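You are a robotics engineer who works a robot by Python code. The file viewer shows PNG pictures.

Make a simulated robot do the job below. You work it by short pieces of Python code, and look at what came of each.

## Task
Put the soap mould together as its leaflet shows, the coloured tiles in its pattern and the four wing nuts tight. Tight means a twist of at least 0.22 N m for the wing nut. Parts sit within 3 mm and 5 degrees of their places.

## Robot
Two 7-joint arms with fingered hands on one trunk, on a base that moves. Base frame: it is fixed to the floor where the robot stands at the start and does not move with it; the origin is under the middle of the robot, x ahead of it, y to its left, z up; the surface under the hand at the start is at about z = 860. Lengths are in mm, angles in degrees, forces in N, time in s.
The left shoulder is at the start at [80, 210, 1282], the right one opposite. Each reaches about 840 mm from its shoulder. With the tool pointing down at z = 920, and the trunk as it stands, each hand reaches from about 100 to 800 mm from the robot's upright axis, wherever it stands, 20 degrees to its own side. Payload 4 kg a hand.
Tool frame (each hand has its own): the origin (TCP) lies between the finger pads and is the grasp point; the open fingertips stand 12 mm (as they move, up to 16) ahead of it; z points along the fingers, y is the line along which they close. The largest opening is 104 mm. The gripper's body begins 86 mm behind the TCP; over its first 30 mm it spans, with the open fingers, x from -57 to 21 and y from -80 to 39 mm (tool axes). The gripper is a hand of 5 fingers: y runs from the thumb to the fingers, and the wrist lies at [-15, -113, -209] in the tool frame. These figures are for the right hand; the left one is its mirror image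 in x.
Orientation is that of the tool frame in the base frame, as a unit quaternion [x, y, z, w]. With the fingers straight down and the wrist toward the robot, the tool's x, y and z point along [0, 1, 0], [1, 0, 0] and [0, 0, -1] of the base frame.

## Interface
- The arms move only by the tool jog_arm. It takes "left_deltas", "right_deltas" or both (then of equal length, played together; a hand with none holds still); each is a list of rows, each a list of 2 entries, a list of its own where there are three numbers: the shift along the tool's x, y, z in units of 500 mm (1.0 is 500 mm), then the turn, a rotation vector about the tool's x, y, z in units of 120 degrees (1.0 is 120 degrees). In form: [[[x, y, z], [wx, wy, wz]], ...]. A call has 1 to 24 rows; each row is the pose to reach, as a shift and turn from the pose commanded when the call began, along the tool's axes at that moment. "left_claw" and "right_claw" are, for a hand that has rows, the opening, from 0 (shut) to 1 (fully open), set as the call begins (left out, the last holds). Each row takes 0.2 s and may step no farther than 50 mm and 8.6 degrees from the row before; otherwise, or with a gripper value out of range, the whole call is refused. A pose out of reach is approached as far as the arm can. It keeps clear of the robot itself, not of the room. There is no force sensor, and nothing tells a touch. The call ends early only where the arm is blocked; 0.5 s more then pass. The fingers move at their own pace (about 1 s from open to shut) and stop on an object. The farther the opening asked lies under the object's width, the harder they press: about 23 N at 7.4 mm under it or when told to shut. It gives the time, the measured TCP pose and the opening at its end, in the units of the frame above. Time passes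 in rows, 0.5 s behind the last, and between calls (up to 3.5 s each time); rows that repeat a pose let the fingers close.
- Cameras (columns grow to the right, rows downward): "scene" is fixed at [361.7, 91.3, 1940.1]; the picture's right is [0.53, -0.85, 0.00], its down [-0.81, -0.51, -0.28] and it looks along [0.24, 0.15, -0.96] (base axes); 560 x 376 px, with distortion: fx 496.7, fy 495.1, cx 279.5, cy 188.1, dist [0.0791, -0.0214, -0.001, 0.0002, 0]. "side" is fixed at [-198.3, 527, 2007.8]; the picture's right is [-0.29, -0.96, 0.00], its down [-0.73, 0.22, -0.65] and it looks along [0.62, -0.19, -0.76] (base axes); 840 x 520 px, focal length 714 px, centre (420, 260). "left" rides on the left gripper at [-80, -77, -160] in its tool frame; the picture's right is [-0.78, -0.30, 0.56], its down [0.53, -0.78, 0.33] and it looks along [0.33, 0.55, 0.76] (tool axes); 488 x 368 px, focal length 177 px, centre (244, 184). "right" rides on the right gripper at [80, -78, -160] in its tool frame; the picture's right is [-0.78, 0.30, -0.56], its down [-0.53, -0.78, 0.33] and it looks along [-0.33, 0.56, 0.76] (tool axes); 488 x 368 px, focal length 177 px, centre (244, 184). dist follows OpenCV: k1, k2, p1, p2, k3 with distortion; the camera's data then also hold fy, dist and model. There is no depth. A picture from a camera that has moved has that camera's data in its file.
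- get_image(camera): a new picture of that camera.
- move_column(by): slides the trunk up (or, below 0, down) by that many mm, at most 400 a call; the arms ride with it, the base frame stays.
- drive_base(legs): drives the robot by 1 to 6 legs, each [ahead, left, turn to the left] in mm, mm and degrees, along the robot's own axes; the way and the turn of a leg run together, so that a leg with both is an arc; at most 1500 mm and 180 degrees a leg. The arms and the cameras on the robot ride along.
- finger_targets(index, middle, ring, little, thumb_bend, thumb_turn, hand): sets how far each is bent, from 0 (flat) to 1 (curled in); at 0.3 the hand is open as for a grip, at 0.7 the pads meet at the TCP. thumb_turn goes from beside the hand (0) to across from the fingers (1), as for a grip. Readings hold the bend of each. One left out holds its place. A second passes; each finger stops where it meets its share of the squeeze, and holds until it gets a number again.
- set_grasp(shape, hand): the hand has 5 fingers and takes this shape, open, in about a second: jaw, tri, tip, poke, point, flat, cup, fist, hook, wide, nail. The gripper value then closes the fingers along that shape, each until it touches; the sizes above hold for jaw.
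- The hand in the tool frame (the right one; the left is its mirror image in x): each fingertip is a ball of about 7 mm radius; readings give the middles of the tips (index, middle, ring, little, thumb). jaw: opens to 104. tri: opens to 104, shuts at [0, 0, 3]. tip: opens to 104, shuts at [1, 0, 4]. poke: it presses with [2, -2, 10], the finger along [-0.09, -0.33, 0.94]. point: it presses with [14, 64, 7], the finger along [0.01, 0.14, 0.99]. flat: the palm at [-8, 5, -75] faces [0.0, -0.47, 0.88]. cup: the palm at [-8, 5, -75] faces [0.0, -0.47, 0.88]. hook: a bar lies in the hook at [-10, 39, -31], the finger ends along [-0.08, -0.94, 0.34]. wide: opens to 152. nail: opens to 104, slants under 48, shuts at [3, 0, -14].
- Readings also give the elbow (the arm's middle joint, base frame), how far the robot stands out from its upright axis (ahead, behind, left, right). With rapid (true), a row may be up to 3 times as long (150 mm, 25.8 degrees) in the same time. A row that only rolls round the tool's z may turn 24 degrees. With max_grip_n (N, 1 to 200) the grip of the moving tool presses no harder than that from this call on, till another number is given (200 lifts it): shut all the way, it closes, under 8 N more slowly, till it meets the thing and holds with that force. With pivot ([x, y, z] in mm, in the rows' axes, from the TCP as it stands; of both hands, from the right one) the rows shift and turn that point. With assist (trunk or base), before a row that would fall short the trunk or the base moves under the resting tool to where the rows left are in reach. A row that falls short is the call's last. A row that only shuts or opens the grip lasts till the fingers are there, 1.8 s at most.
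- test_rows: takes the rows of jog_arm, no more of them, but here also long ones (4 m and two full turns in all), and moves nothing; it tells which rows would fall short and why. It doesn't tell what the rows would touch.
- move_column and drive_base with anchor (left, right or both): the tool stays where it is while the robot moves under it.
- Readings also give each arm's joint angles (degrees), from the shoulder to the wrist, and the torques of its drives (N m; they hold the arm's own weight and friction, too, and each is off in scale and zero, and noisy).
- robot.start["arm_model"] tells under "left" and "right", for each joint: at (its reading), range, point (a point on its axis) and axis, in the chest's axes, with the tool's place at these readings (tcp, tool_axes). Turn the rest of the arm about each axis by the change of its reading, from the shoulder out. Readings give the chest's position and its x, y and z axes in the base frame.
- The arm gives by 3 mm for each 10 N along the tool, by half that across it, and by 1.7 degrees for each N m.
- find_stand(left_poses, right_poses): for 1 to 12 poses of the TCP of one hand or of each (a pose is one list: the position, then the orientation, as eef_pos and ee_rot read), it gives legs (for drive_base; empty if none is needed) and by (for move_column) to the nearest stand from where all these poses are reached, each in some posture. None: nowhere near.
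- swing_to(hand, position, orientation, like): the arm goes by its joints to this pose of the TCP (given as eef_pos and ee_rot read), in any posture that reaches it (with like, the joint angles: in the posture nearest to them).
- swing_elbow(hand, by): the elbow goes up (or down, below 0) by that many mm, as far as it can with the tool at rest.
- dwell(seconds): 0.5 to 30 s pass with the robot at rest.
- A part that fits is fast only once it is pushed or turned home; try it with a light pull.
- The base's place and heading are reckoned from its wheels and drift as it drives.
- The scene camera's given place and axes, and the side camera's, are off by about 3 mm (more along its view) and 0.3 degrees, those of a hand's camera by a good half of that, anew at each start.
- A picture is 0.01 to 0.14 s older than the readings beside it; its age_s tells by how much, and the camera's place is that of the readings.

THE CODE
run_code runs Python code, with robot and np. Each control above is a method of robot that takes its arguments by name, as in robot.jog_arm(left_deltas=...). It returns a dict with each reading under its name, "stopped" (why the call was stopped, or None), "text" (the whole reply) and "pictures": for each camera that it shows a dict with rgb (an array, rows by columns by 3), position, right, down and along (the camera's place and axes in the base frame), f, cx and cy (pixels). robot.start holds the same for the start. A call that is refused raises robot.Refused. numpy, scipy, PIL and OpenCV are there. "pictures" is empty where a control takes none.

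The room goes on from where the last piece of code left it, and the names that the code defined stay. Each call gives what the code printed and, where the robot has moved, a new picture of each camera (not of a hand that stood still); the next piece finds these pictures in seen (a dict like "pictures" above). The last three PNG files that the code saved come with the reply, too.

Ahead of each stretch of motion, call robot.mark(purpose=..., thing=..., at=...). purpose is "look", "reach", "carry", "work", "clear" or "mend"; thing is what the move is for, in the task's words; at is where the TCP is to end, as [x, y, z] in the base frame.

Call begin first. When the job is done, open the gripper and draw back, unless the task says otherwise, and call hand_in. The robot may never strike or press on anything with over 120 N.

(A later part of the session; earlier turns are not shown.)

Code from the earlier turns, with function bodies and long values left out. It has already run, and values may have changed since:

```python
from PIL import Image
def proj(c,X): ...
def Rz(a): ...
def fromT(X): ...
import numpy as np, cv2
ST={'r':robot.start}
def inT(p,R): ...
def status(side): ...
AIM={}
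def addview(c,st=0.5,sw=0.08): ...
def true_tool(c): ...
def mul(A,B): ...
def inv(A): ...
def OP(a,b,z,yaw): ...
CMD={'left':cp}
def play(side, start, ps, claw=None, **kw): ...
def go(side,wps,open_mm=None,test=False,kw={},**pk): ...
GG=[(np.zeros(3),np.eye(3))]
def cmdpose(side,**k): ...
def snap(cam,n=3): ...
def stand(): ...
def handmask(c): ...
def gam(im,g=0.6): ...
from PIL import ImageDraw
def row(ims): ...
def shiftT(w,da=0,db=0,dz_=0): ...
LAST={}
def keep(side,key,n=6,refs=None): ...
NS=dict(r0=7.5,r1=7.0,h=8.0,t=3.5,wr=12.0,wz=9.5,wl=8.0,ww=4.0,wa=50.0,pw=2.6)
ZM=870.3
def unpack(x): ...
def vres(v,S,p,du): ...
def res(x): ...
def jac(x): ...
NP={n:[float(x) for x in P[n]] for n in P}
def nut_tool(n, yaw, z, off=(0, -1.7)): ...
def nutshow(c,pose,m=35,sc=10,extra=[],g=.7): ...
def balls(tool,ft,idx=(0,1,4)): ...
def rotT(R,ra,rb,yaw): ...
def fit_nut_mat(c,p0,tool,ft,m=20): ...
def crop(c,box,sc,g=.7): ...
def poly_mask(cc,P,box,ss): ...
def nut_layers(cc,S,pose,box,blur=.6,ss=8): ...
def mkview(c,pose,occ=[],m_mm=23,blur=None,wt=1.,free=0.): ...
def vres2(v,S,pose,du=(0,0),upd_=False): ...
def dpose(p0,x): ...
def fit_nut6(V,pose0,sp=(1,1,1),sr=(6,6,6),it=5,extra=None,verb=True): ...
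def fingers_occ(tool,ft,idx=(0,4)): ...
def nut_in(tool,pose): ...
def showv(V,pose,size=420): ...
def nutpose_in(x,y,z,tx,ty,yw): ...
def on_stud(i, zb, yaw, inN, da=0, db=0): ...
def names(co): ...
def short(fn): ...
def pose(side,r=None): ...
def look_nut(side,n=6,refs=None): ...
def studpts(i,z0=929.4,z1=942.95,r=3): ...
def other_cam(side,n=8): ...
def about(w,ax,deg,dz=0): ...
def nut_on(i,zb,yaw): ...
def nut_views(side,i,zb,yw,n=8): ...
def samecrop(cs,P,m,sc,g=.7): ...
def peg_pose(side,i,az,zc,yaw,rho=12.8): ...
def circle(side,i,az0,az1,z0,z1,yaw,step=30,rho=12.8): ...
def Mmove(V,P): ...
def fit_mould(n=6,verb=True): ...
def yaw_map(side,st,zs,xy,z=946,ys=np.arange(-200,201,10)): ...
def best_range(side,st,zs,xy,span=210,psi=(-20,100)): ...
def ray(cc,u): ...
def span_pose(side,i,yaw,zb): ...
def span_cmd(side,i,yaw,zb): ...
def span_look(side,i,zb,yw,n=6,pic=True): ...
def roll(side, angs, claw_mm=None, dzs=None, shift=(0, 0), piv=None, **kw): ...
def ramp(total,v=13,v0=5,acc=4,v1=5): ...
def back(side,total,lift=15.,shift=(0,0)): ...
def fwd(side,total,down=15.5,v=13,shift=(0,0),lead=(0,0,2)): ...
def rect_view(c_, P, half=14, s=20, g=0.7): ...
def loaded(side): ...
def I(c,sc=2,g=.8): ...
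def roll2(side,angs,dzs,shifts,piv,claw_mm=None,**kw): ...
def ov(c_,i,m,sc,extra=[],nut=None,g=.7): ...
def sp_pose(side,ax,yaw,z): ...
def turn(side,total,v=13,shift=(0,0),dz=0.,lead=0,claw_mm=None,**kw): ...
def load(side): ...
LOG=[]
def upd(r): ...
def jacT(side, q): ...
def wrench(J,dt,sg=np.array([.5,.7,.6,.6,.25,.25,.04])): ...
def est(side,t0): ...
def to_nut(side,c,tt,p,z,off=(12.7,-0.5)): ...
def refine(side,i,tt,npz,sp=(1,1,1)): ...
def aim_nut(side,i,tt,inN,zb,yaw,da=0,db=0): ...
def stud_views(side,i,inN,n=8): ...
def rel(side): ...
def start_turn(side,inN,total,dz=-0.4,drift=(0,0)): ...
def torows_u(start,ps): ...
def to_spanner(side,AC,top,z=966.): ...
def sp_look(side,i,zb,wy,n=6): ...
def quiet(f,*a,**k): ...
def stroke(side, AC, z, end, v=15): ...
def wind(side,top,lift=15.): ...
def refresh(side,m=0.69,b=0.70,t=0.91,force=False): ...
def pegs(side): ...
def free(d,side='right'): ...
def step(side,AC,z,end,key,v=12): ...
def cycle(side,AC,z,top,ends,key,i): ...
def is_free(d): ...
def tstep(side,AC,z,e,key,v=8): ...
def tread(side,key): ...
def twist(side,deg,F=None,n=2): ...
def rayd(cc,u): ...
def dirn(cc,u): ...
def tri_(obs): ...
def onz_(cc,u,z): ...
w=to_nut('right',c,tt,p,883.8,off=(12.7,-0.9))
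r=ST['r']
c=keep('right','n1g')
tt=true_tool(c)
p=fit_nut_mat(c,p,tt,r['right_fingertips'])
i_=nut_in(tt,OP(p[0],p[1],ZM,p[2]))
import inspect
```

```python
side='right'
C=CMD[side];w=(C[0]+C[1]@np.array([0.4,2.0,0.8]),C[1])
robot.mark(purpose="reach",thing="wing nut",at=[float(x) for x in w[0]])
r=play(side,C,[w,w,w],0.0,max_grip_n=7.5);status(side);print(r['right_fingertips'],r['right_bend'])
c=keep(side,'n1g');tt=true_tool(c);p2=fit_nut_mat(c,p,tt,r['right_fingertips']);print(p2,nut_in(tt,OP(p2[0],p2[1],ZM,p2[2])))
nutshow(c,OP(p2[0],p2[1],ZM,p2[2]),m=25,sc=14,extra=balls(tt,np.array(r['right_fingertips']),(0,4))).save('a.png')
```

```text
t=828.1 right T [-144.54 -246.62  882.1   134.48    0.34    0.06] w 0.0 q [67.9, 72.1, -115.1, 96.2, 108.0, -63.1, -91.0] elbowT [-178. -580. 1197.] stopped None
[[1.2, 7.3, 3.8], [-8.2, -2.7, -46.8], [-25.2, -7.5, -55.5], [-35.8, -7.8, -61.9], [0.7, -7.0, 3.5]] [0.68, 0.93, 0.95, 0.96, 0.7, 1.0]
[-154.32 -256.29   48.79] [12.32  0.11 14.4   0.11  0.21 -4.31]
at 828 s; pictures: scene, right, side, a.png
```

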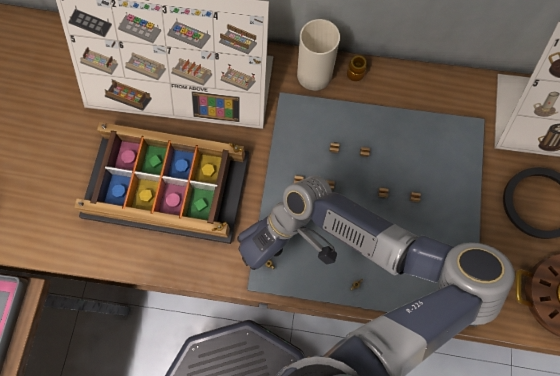

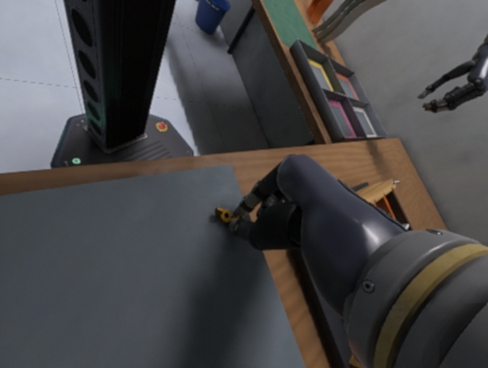

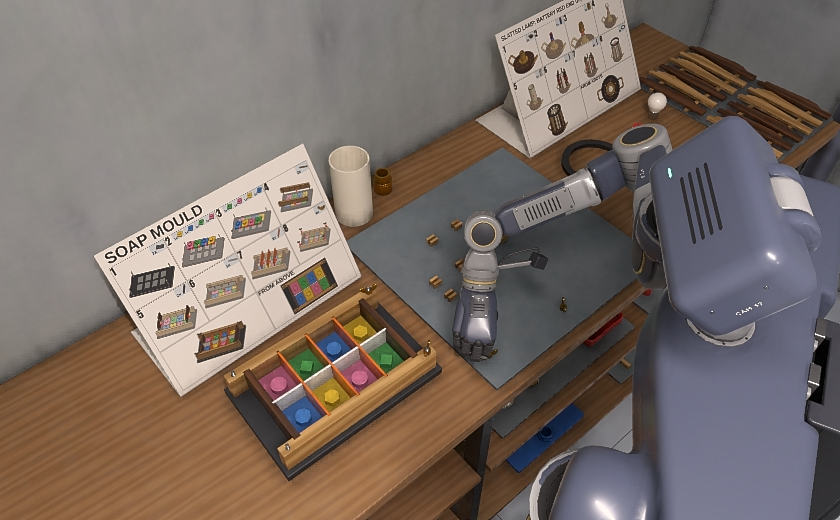

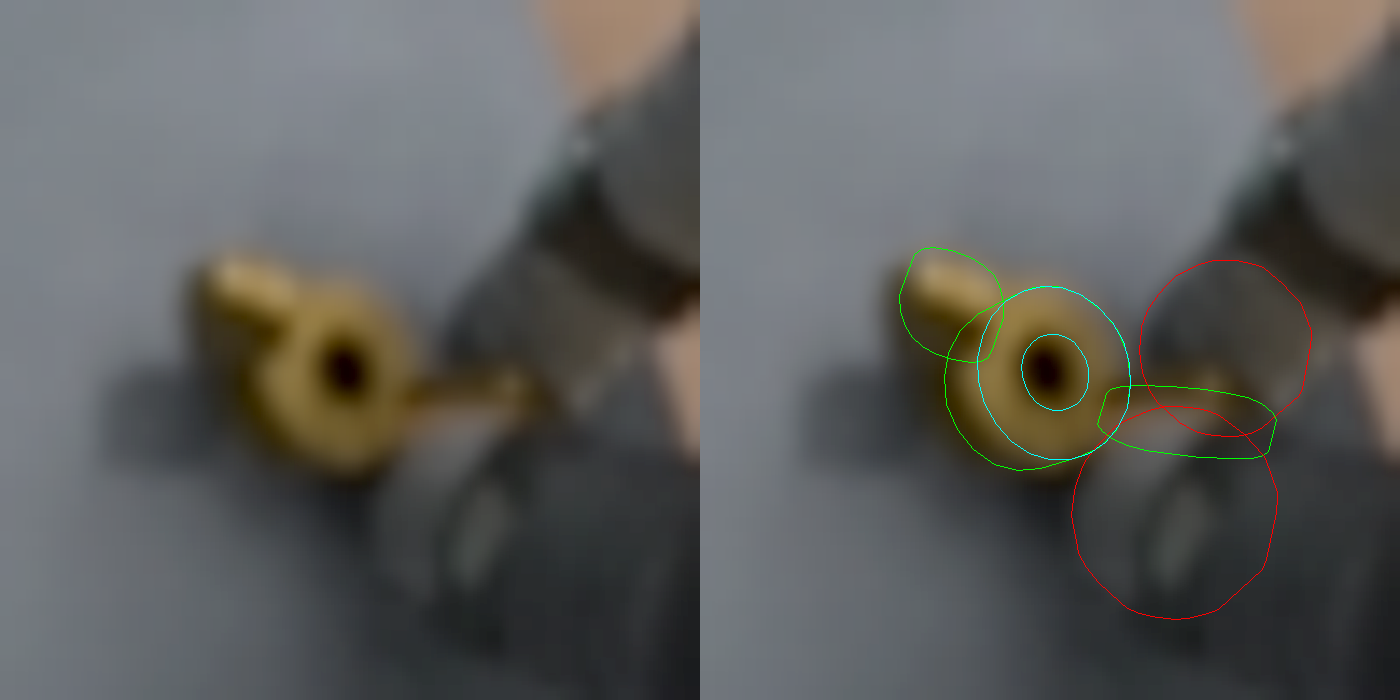

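```python
C=CMD[side];w=shiftT(C,0,0,1000-inT(*C)[2])
robot.mark(purpose="carry",thing="wing nut",at=[float(x) for x in w[0]])
r=go(side,[w],v=25,v0=5,acc=6);print(r['right_fingertips'])
c=snap(side,6);tt=pose(side)
inN=nutpose_in(12.6,-1.0,14.4,-0.3,-3,-5)
handmask(c);addview(c,1.5,0.15)
nutshow(c,mul(true_tool(c),inN),m=25,sc=14).save('a.png')
print(stand(),inT(*pose('left')))
# earlier drives
prev=None
for L in LOG:
    ks=[k for k in L if 'base' in k]
    b=[L[k] for k in ks]
    if prev is not None and str(b)!=str(prev): print(L['time'],ks,b)
    prev=b
```

```text
t=830.1 right T [-145.29 -247.6  1002.7   134.48    0.34    0.06] w 2.1 q [69.9, 85.9, -102.1, 106.7, 119.6, -71.1, -82.4] elbowT [-178. -591. 1267.] stopped None
[[0.9, 7.1, 4.1], [-8.6, -2.5, -59.1], [-24.9, -3.8, -66.0], [-36.8, -4.7, -70.2], [-0.2, -6.3, 2.1]]
(np.float64(-530.3452650442889), np.float64(-198.48445885867307), np.float64(23.9152904985077)) [-262.36  372.95 1029.7   -30.88    0.      0.  ]
at 830 s; pictures: scene, right, side, a.png
```

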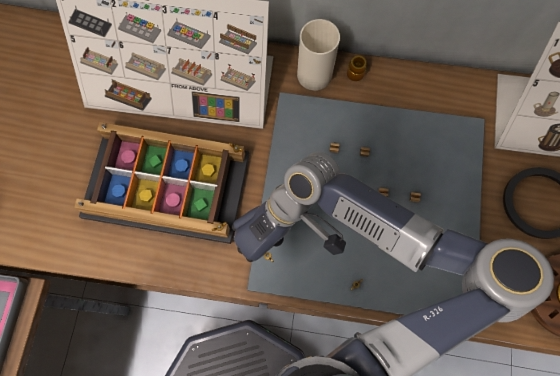

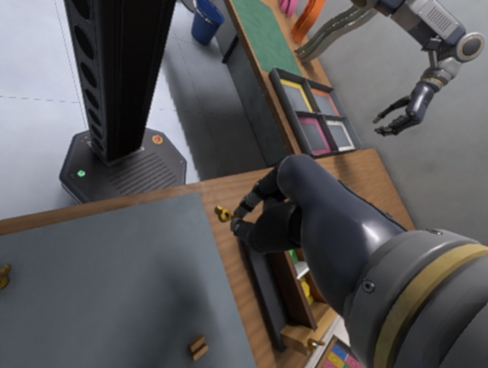

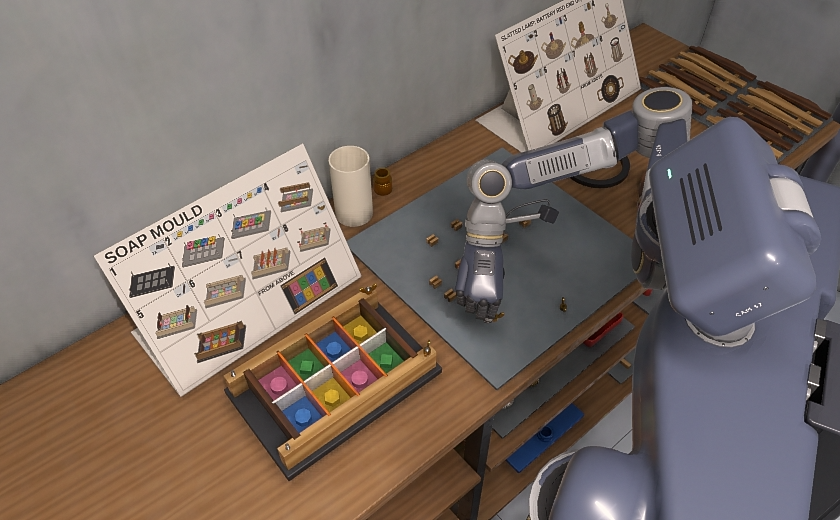

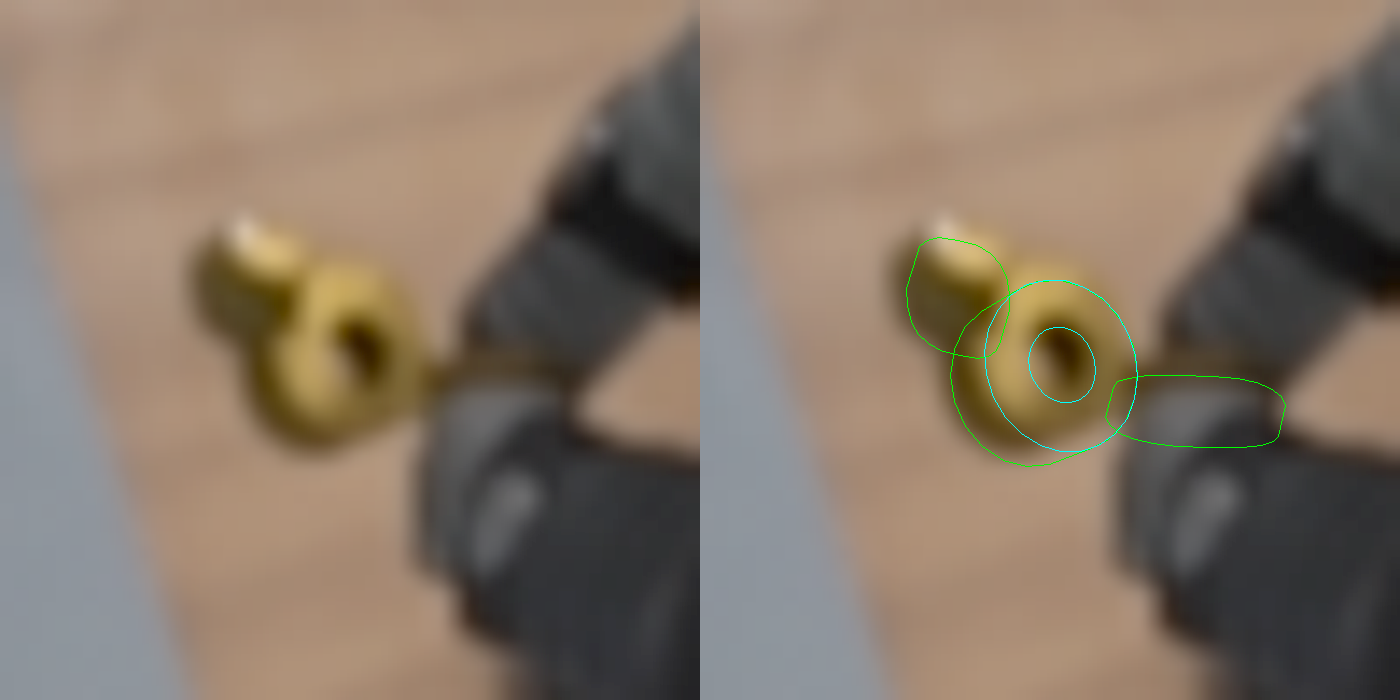

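```python
import linecache
def circ(a,b,r,z): 
    th=np.linspace(0,2*np.pi,60);return fromT(np.c_[a+r*np.cos(th),b+r*np.sin(th),z+0*th])
ims=[]
for nm,sc in(('right',2),('scene',2)):
    c_=snap(nm,3);im=gam(Image.fromarray(np.clip(np.asarray(c_['rgb']),0,255).astype(np.uint8)).resize((c_['rgb'].shape[1]*sc,c_['rgb'].shape[0]*sc),Image.BICUBIC),.6);dr=ImageDraw.Draw(im)
    for (a,b,cl) in((-530.3,-198.5,(0,255,0)),(-530,-25,(255,0,0))):
        for z in(0,200):
            uu=(proj(c_,circ(a,b,280,z))+.5)*sc;dr.line([tuple(q) for q in uu],fill=cl)
    ims.append(im)
ims[0].save('a.png');ims[1].save('b.png')
```

```text
at 830 s; pictures: a.png, b.png
```

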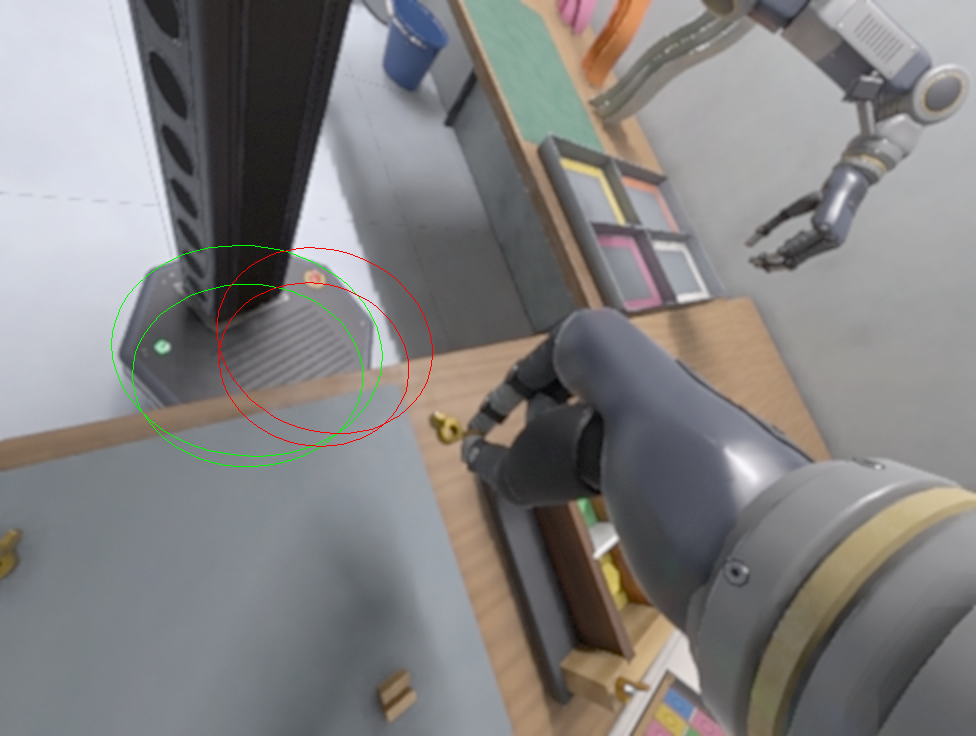

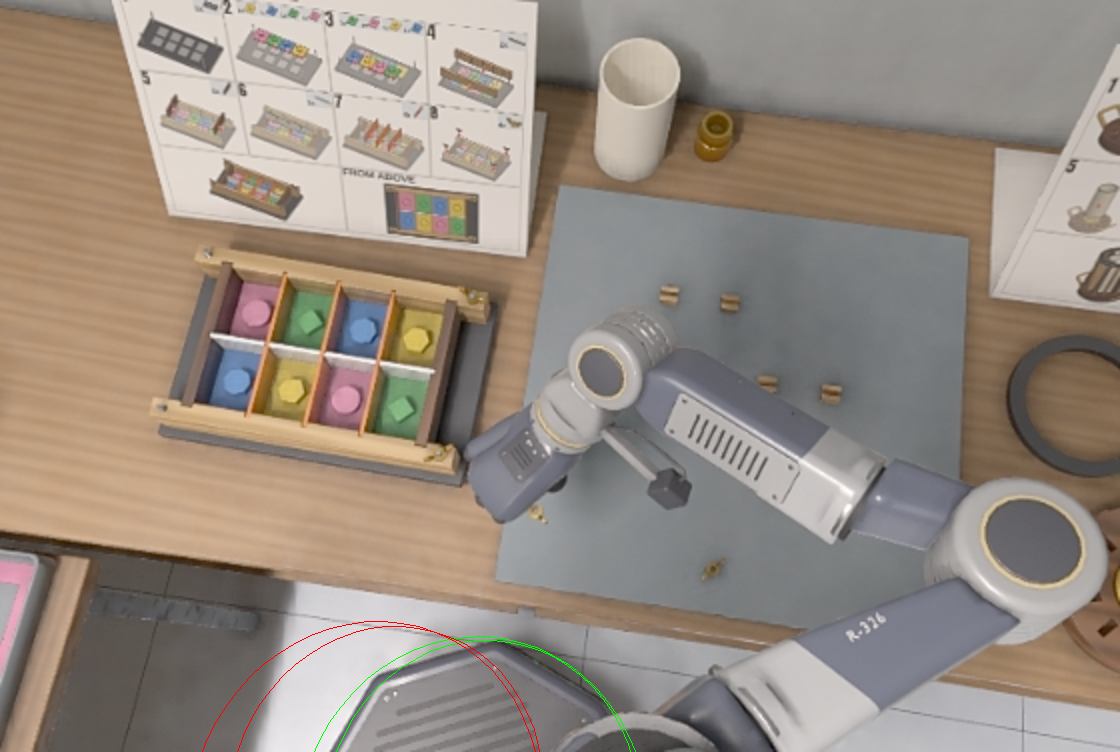

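```python
s=stand();h=np.radians(s[2]);v=Rz(-h)@[0,-25-s[1],0]
robot.mark(purpose="carry",thing="wing nut",at=[float(x) for x in fromT(np.array([-149,47,1002.]))])
r=upd(robot.drive_base(legs=[[float(v[0]),float(v[1]),0.],[0.,0.,float(42-s[2])]]));print(r['stopped'],np.round(stand(),1),r['right_fingertips'])
for sd__ in('left','right'): CMD[sd__]=cmdpose(sd__)[0];AIM[sd__]=CMD[sd__]
status('right');status('left')
c,tt=look_nut(side)
nutshow(c,mul(tt,inN),m=25,sc=14).save('a.png')
print(GG)
```

```text
None [-528.9  -23.    42.1] [[0.9, 7.1, 4.1], [-8.6, -2.5, -59.1], [-24.9, -3.8, -66.0], [-36.8, -4.7, -70.2], [-0.2, -6.3, 2.1]]
t=832.7 right T [-148.73   49.95 1000.4   152.53    0.15   -0.07] w 2.1 q [69.8, 85.9, -102.1, 106.6, 119.6, -71.2, -82.4] elbowT [ -71. -287. 1263.] stopped None
t=832.7 left T [-452.8   604.82 1029.6   -12.79   -0.1    -0.05] w 27.2 q [75.3, 70.6, -70.9, 71.8, 98.1, -83.7, -62.7] elbowT [-756.  419. 1176.] stopped None
true [-149.24   50.79 1003.03  152.52    0.26    0.06] cmd [-149.22   51.09 1000.95  152.58    0.26    0.07]
[(array([-3.63,  0.82,  0.  ]), array([[1., 0., 0.],
       [0., 1., 0.],
       [0., 0., 1.]]))]
at 833 s; pictures: scene, right, left, side, a.png
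```

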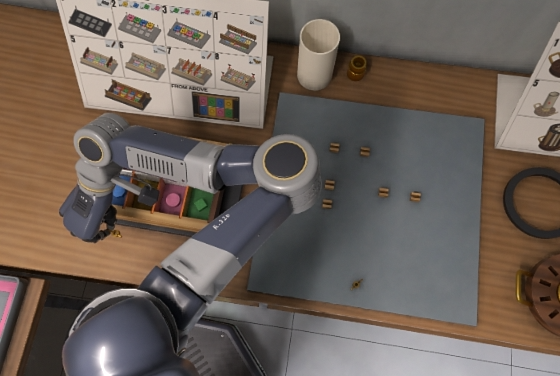

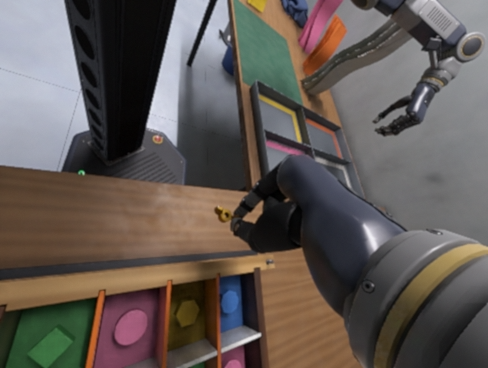

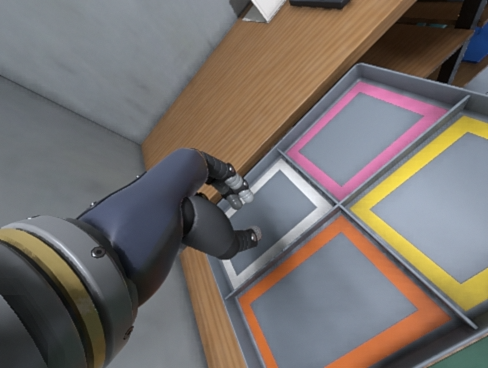

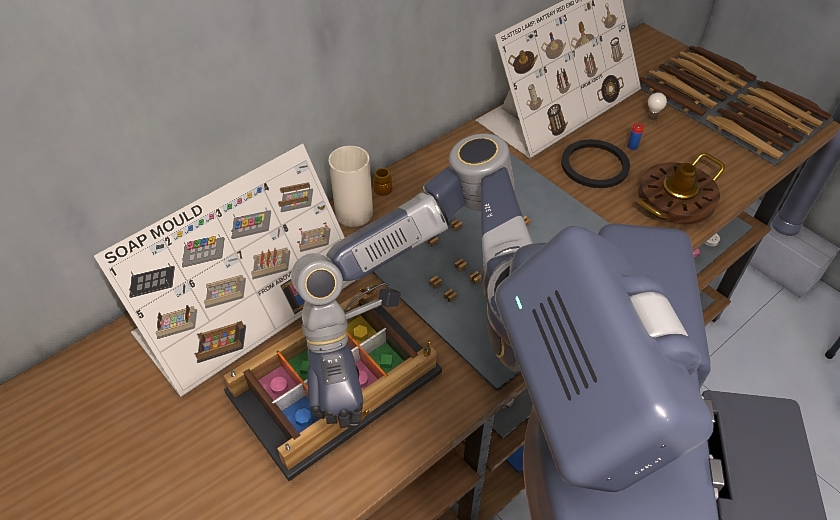

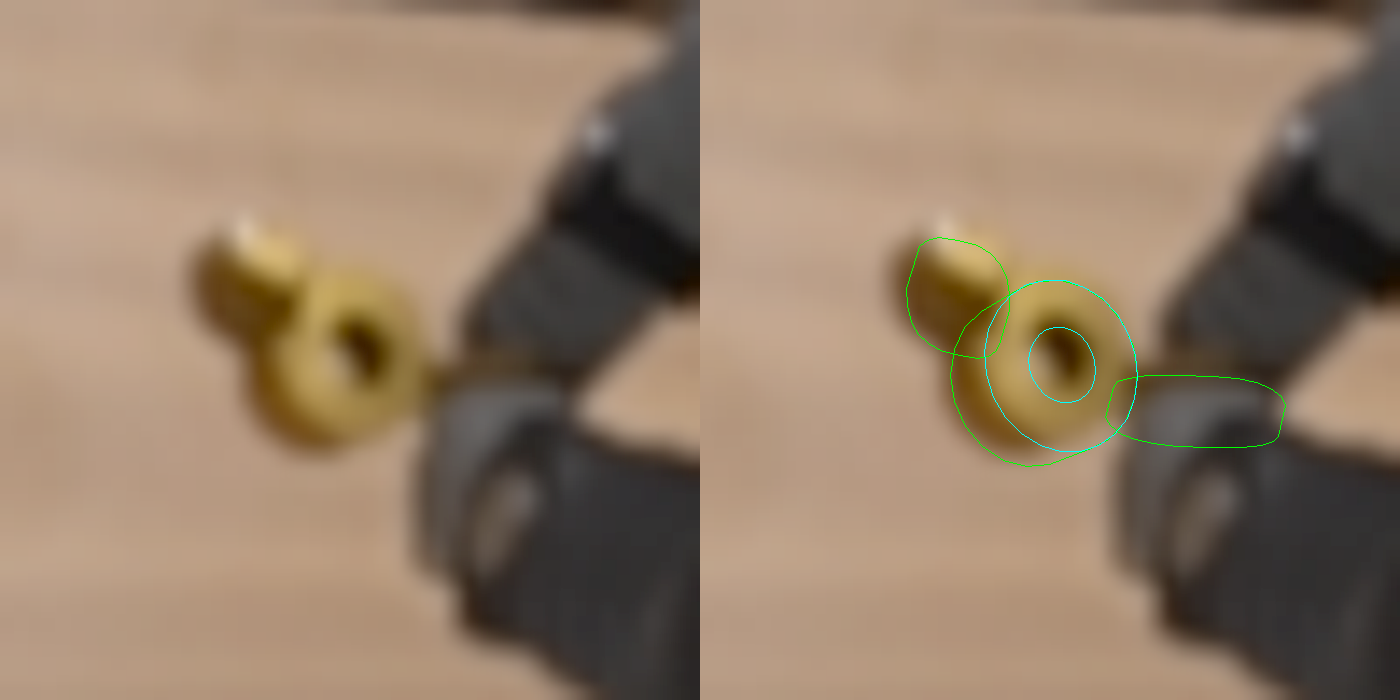

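```python
i=2;yaw=95
inN=nutpose_in(12.9,0,14.4,-0.3,-4,-3)
w=aim_nut(side,i,tt,inN,956,yaw);print(inT(*w))
wps=[shiftT(w,0,0,22),w]
r=go(side,wps,test=True,v=35,rad=18)
if 'short' not in r['text'].split('\n')[0] or True:
    pass
```

```text
[-81.83 144.08 968.22  95.04  -0.66   3.96]
10 rows: every row is in reach
at 833 s; pictures: scene, side
```

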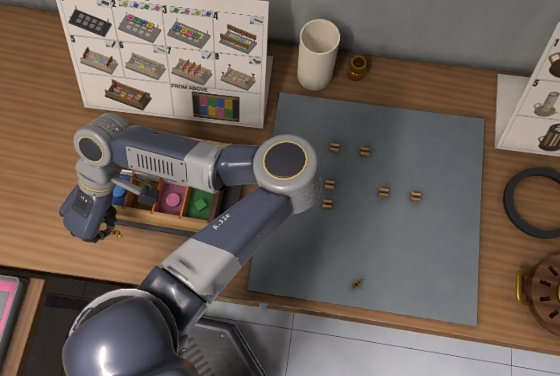

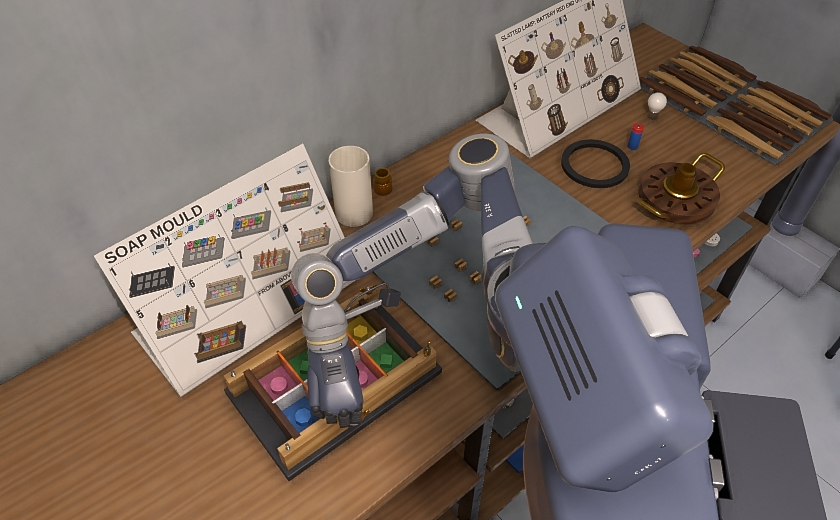

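```python
robot.mark(purpose="carry",thing="wing nut",at=[float(x) for x in w[0]])
r=go(side,wps,v=35,rad=18)
c,tt,npz=stud_views(side,i,inN)
P_,V=refine(side,i,tt,npz)
nutshow(c,P_,m=20,sc=17,extra=[studpts(i)]).save('a.png');row([nutshow(k,P_,m=12,sc=16,extra=[studpts(i)]) for k in LAST['F']]).save('b.png')
```

```text
t=835.1 right T [-80.65 144.33 969.9   95.23  -0.64   3.93] w 1.2 q [65.2, 88.6, -113.8, 105.4, 97.8, -27.8, -22.3] elbowT [ -61. -264. 1281.] stopped None
true [-79.99 144.27 969.31  95.3   -0.74   4.13] cmd [-81.83 144.08 968.22  95.04  -0.66   3.96]
nut [  1.84   0.46 955.02] [0.9, 7.1, 4.1] [0.2, -7.1, 2.9]
dx [ 1.51  0.59  0.34 -0.41 -1.55  5.55  0.06  0.51  0.49 -0.16] sd [0.4  0.45 0.88 1.21 0.83 1.  ] rms 0.51
nut-stud [  0.44  -0.34 955.37] in hand [14.37 -0.64 14.02  1.28 -3.75 -8.44] tilt T [ 1.7 -0.3]
at 835 s; pictures: scene, right, side, a.png, b.png
```

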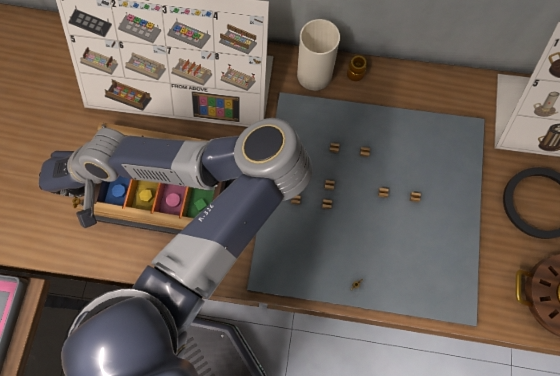

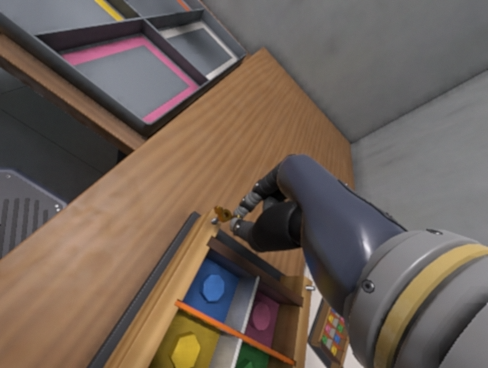

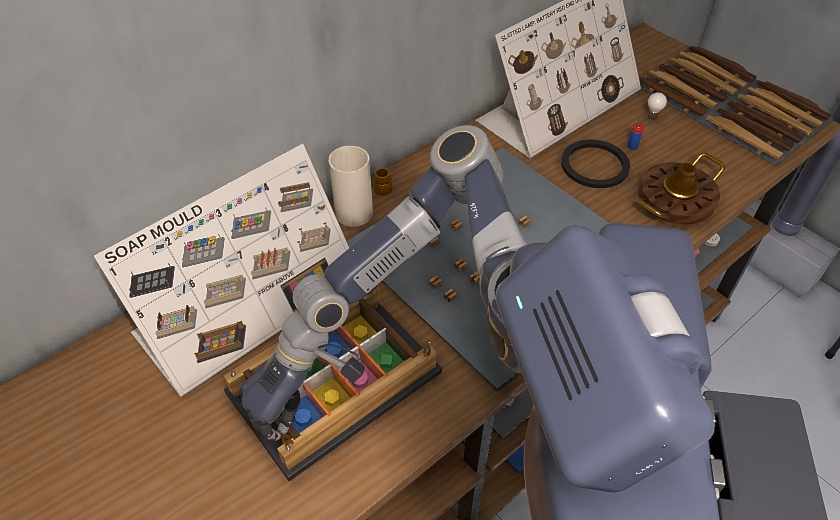

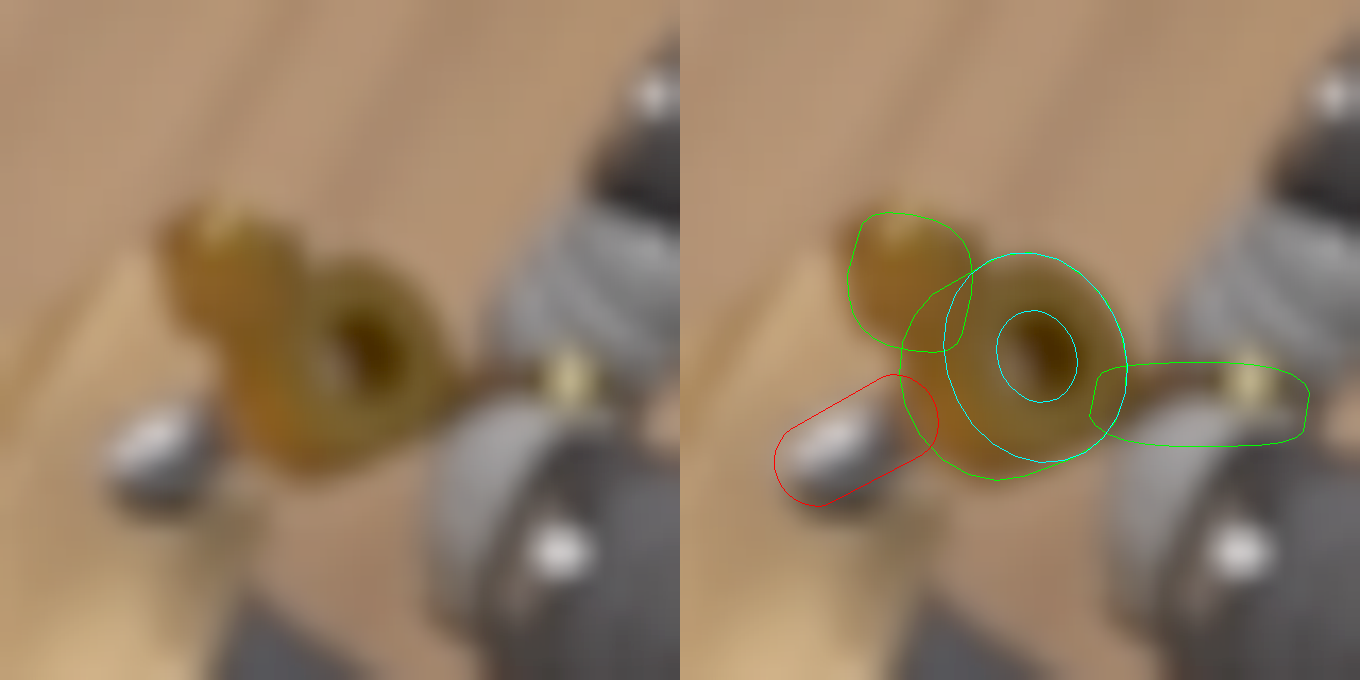

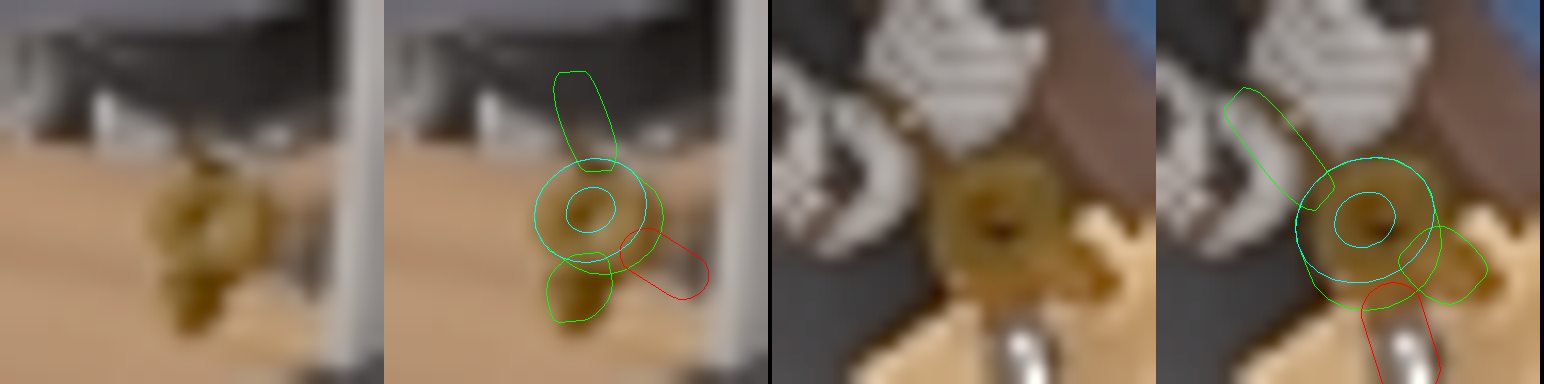

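```python
inN=nutpose_in(14.2,-0.6,14.1,0.8,-3.9,-8.0)
inN=(mul(inv(tt),P_)[0],inN[1])
w=aim_nut(side,i,tt,inN,946.3,yaw,da=0.4,db=0.0);print(inT(*w))
r=go(side,[w],v=6,v0=4,v1=3)
c,tt,npz=stud_views(side,i,inN)
P_,V=refine(side,i,tt,npz)
nutshow(c,P_,m=20,sc=17,extra=[studpts(i)]).save('a.png');row([nutshow(k,P_,m=12,sc=16,extra=[studpts(i)]) for k in LAST['F']]).save('b.png');print(r['right_joint torques'])
```

```text
[-82.14 144.37 959.45  94.73   0.54   3.78]
t=836.0 right T [-80.88 144.54 959.1   94.8    0.65   3.96] w 1.2 q [64.4, 88.7, -116.0, 105.8, 93.3, -25.2, -18.5] elbowT [ -60. -261. 1284.] stopped None
true [-80.06 144.62 959.75  94.94   0.47   4.08] cmd [-82.14 144.37 959.45  94.73   0.54   3.78]
nut [  0.65   0.11 945.52] [0.9, 7.1, 4.1] [0.2, -7.1, 2.9]
dx [ 0.1   0.27  0.76 -1.32  2.17 -0.88 -0.06  0.63  0.65  0.34] sd [0.5  0.42 0.9  1.46 0.93 0.96] rms 0.5
nut-stud [  0.61  -0.19 946.28] in hand [14.43 -0.88 13.24 -1.18 -2.3  -7.19] tilt T [-1.8 -1.9]
[-0.53, 8.12, 3.31, 1.1, 0.15, 0.97, -0.01]
at 836 s; pictures: scene, right, side, a.png, b.png
```

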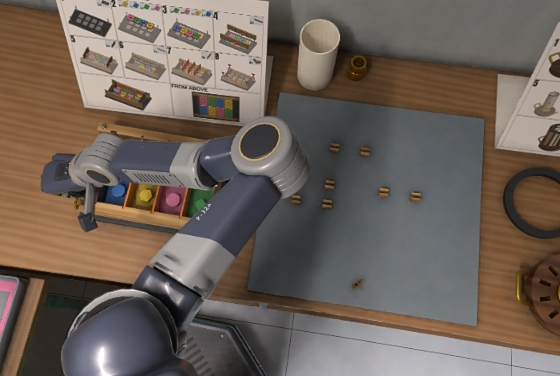

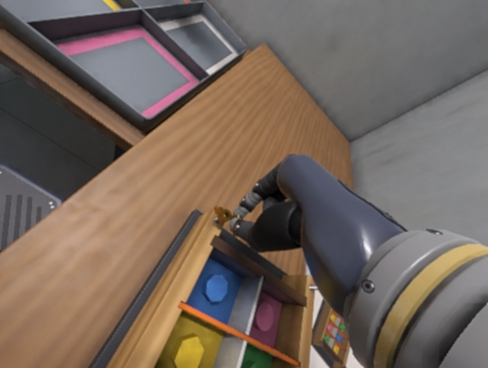

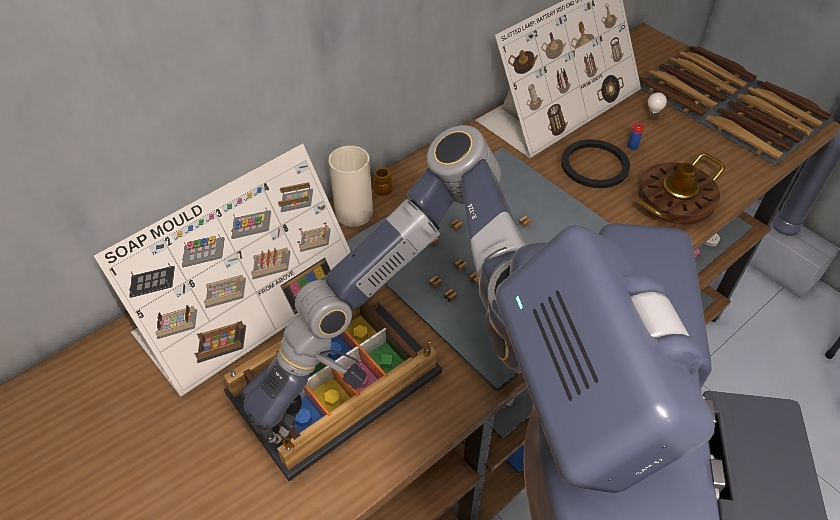

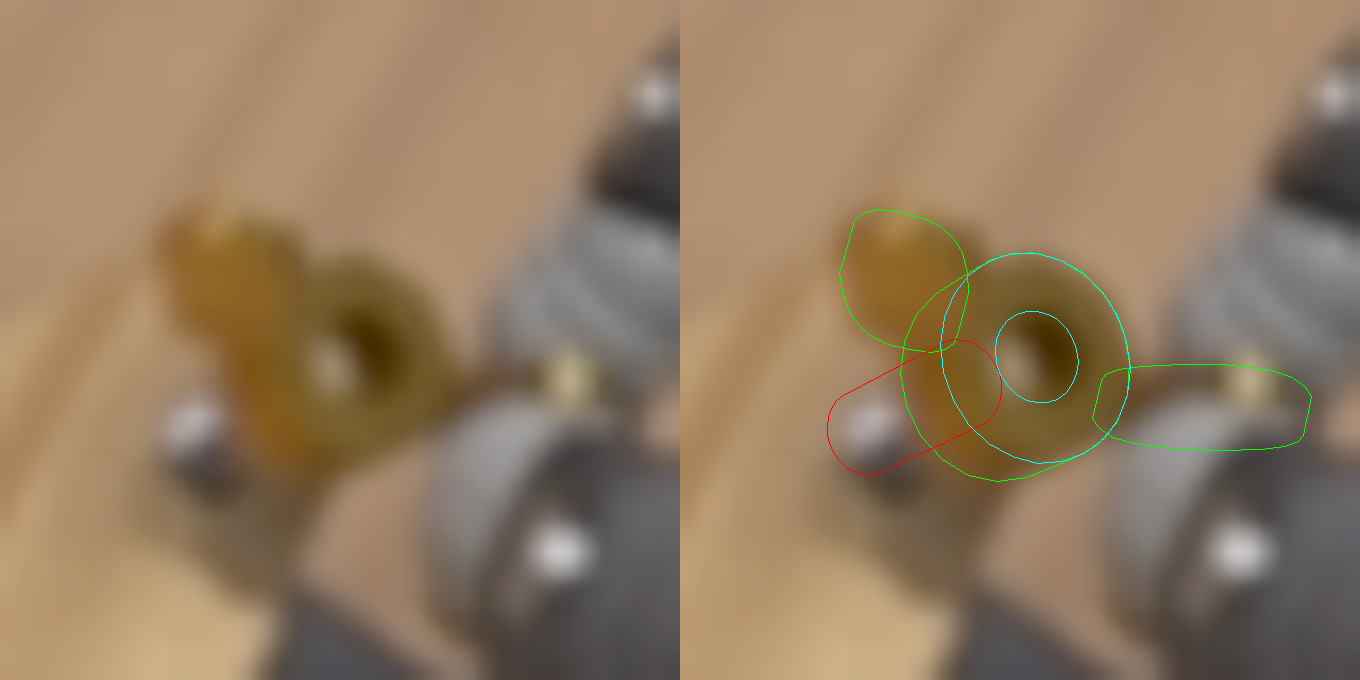

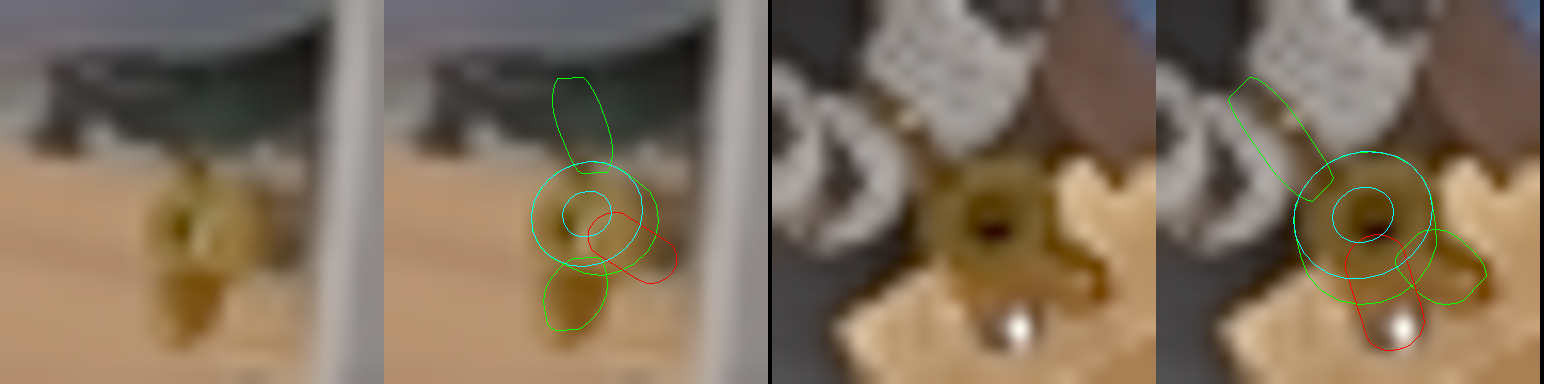

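```python
tau0=np.array(ST['r']['right_joint torques']);C=CMD[side]
ps=[shiftT(C,0.6,-0.1,-1),shiftT(C,0.6,-0.1,-3),shiftT(C,0.6,-0.1,-5),shiftT(C,0.6,-0.1,-7.0)]
r=play(side,C,ps);status(side);print(wrench(jacT(side,r['right_joint angles']),np.array(r['right_joint torques'])-tau0)[0],r['right_joint torques'])
c,tt,npz=stud_views(side,i,inN)
```

```text
t=837.1 right T [-80.57 144.52 953.8   94.69   0.68   4.07] w 1.2 q [64.3, 87.9, -116.7, 105.3, 92.3, -24.6, -18.5] elbowT [ -58. -261. 1279.] stopped None
[ 2.67  0.27  4.68 -0.02] [-1.29, 6.31, 1.73, 1.86, 0.4, 0.26, 0.03]
true [-79.43 144.61 954.19  94.82   0.57   4.13] cmd [-81.54 144.27 952.45  94.73   0.54   3.78]
nut [  1.3    0.14 939.94] [0.9, 7.1, 4.1] [-0.5, -6.1, 3.3]
at 837 s; pictures: scene, right, side, a.png, b.png
```

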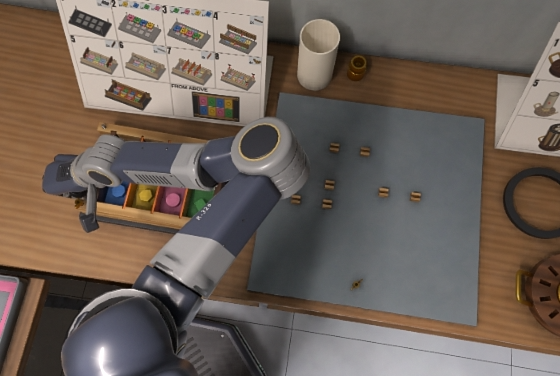

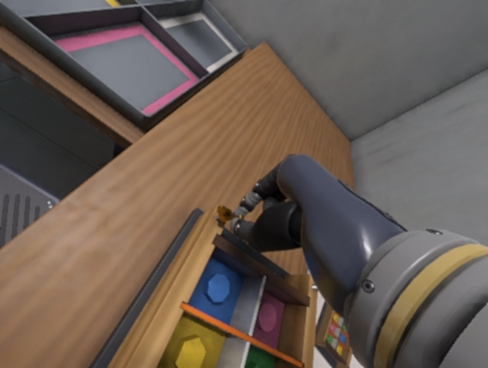

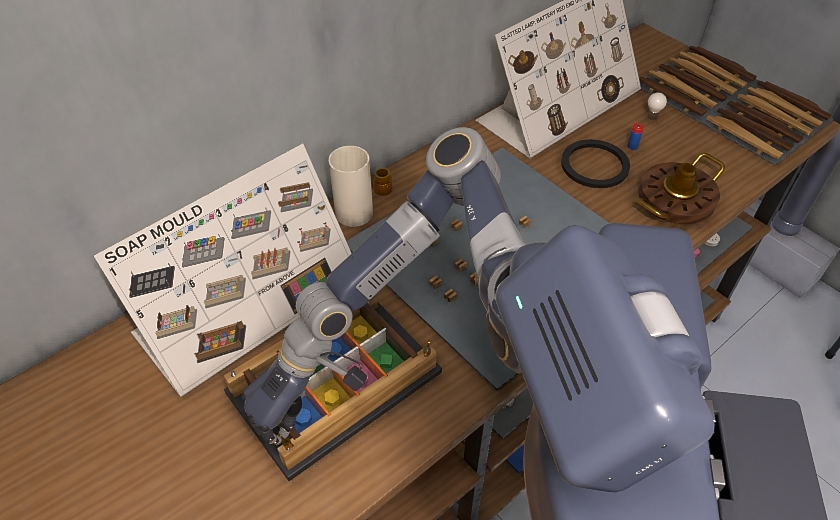

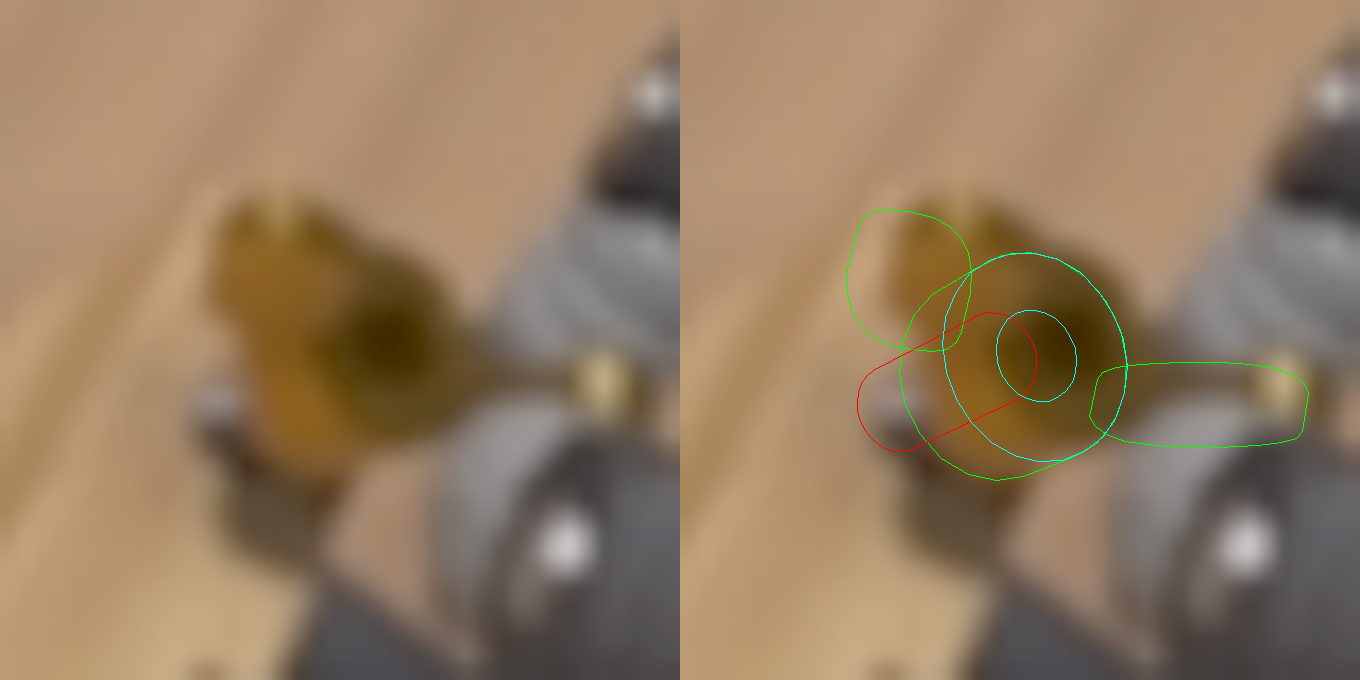

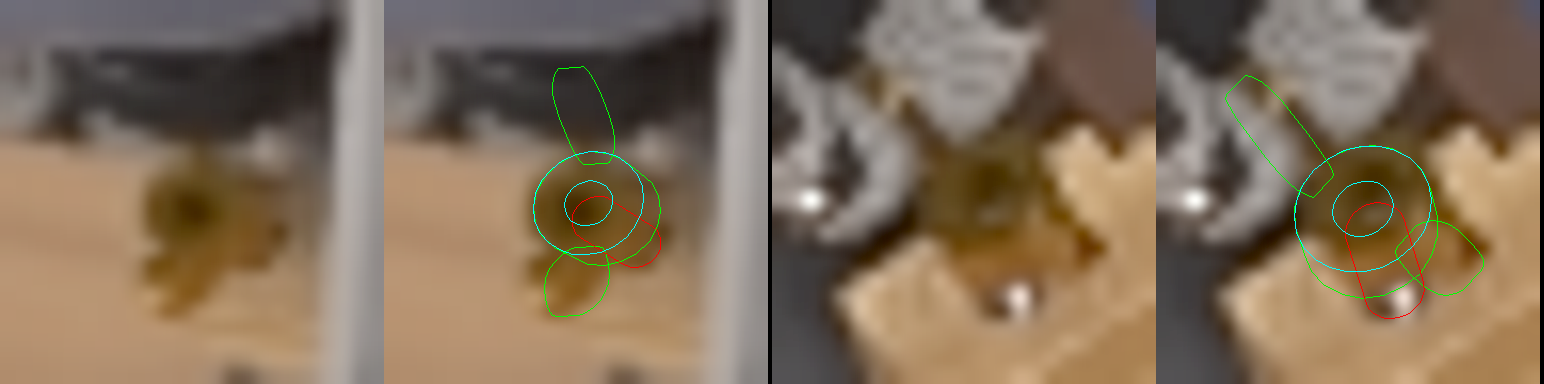

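```python
g0=mul(tt,nutpose_in(14.3,-0.6,12.0,12,-3.9,-8.0))
for g in (mul(tt,nutpose_in(14.3,-0.6,12.0,10,-3.9,-8.0)),mul(tt,nutpose_in(14.3,-0.6,12.0,-10,-3.9,-8.0))):
    P_,V=refine(side,i,tt,g,sp=(2,2,2))
nutshow(c,P_,m=20,sc=17,extra=[studpts(i)]).save('a.png');row([nutshow(k,P_,m=12,sc=16,extra=[studpts(i)]) for k in LAST['F']]).save('b.png');print(NS)
```

```text
dx [ 1.44  0.81  2.04  6.34  1.25  3.47  0.24  0.22 -0.35 -0.16] sd [0.74 0.5  0.97 2.39 1.   1.76] rms 0.54
nut-stud [  0.47  -1.04 944.17] in hand [ 15.23  -1.45   9.7    7.72 -10.02 -11.39] tilt T [6.2 6.4]
dx [-0.06 -0.04  0.4  -0.49 -9.92  0.25  0.24  0.22 -0.04  0.  ] sd [0.42 0.61 1.18 2.51 1.74 2.12] rms 0.55
nut-stud [  1.32   0.09 942.36] in hand [14.32 -0.53 11.6  -0.1  -4.8  -7.82] tilt T [-1.1  0.6]
{'r0': 6.7130695973328445, 'r1': 6.848196761604367, 'h': 5.999950397890973, 't': 2.6850723961106615, 'wr': 10.97265776548366, 'wz': 8.601650920061209, 'wl': 7.333925294858585, 'ww': 3.625585154181473, 'wa': 58.19183078276839, 'pw': 2.6, 'rb': 2.9}
at 837 s; pictures: a.png, b.png
```

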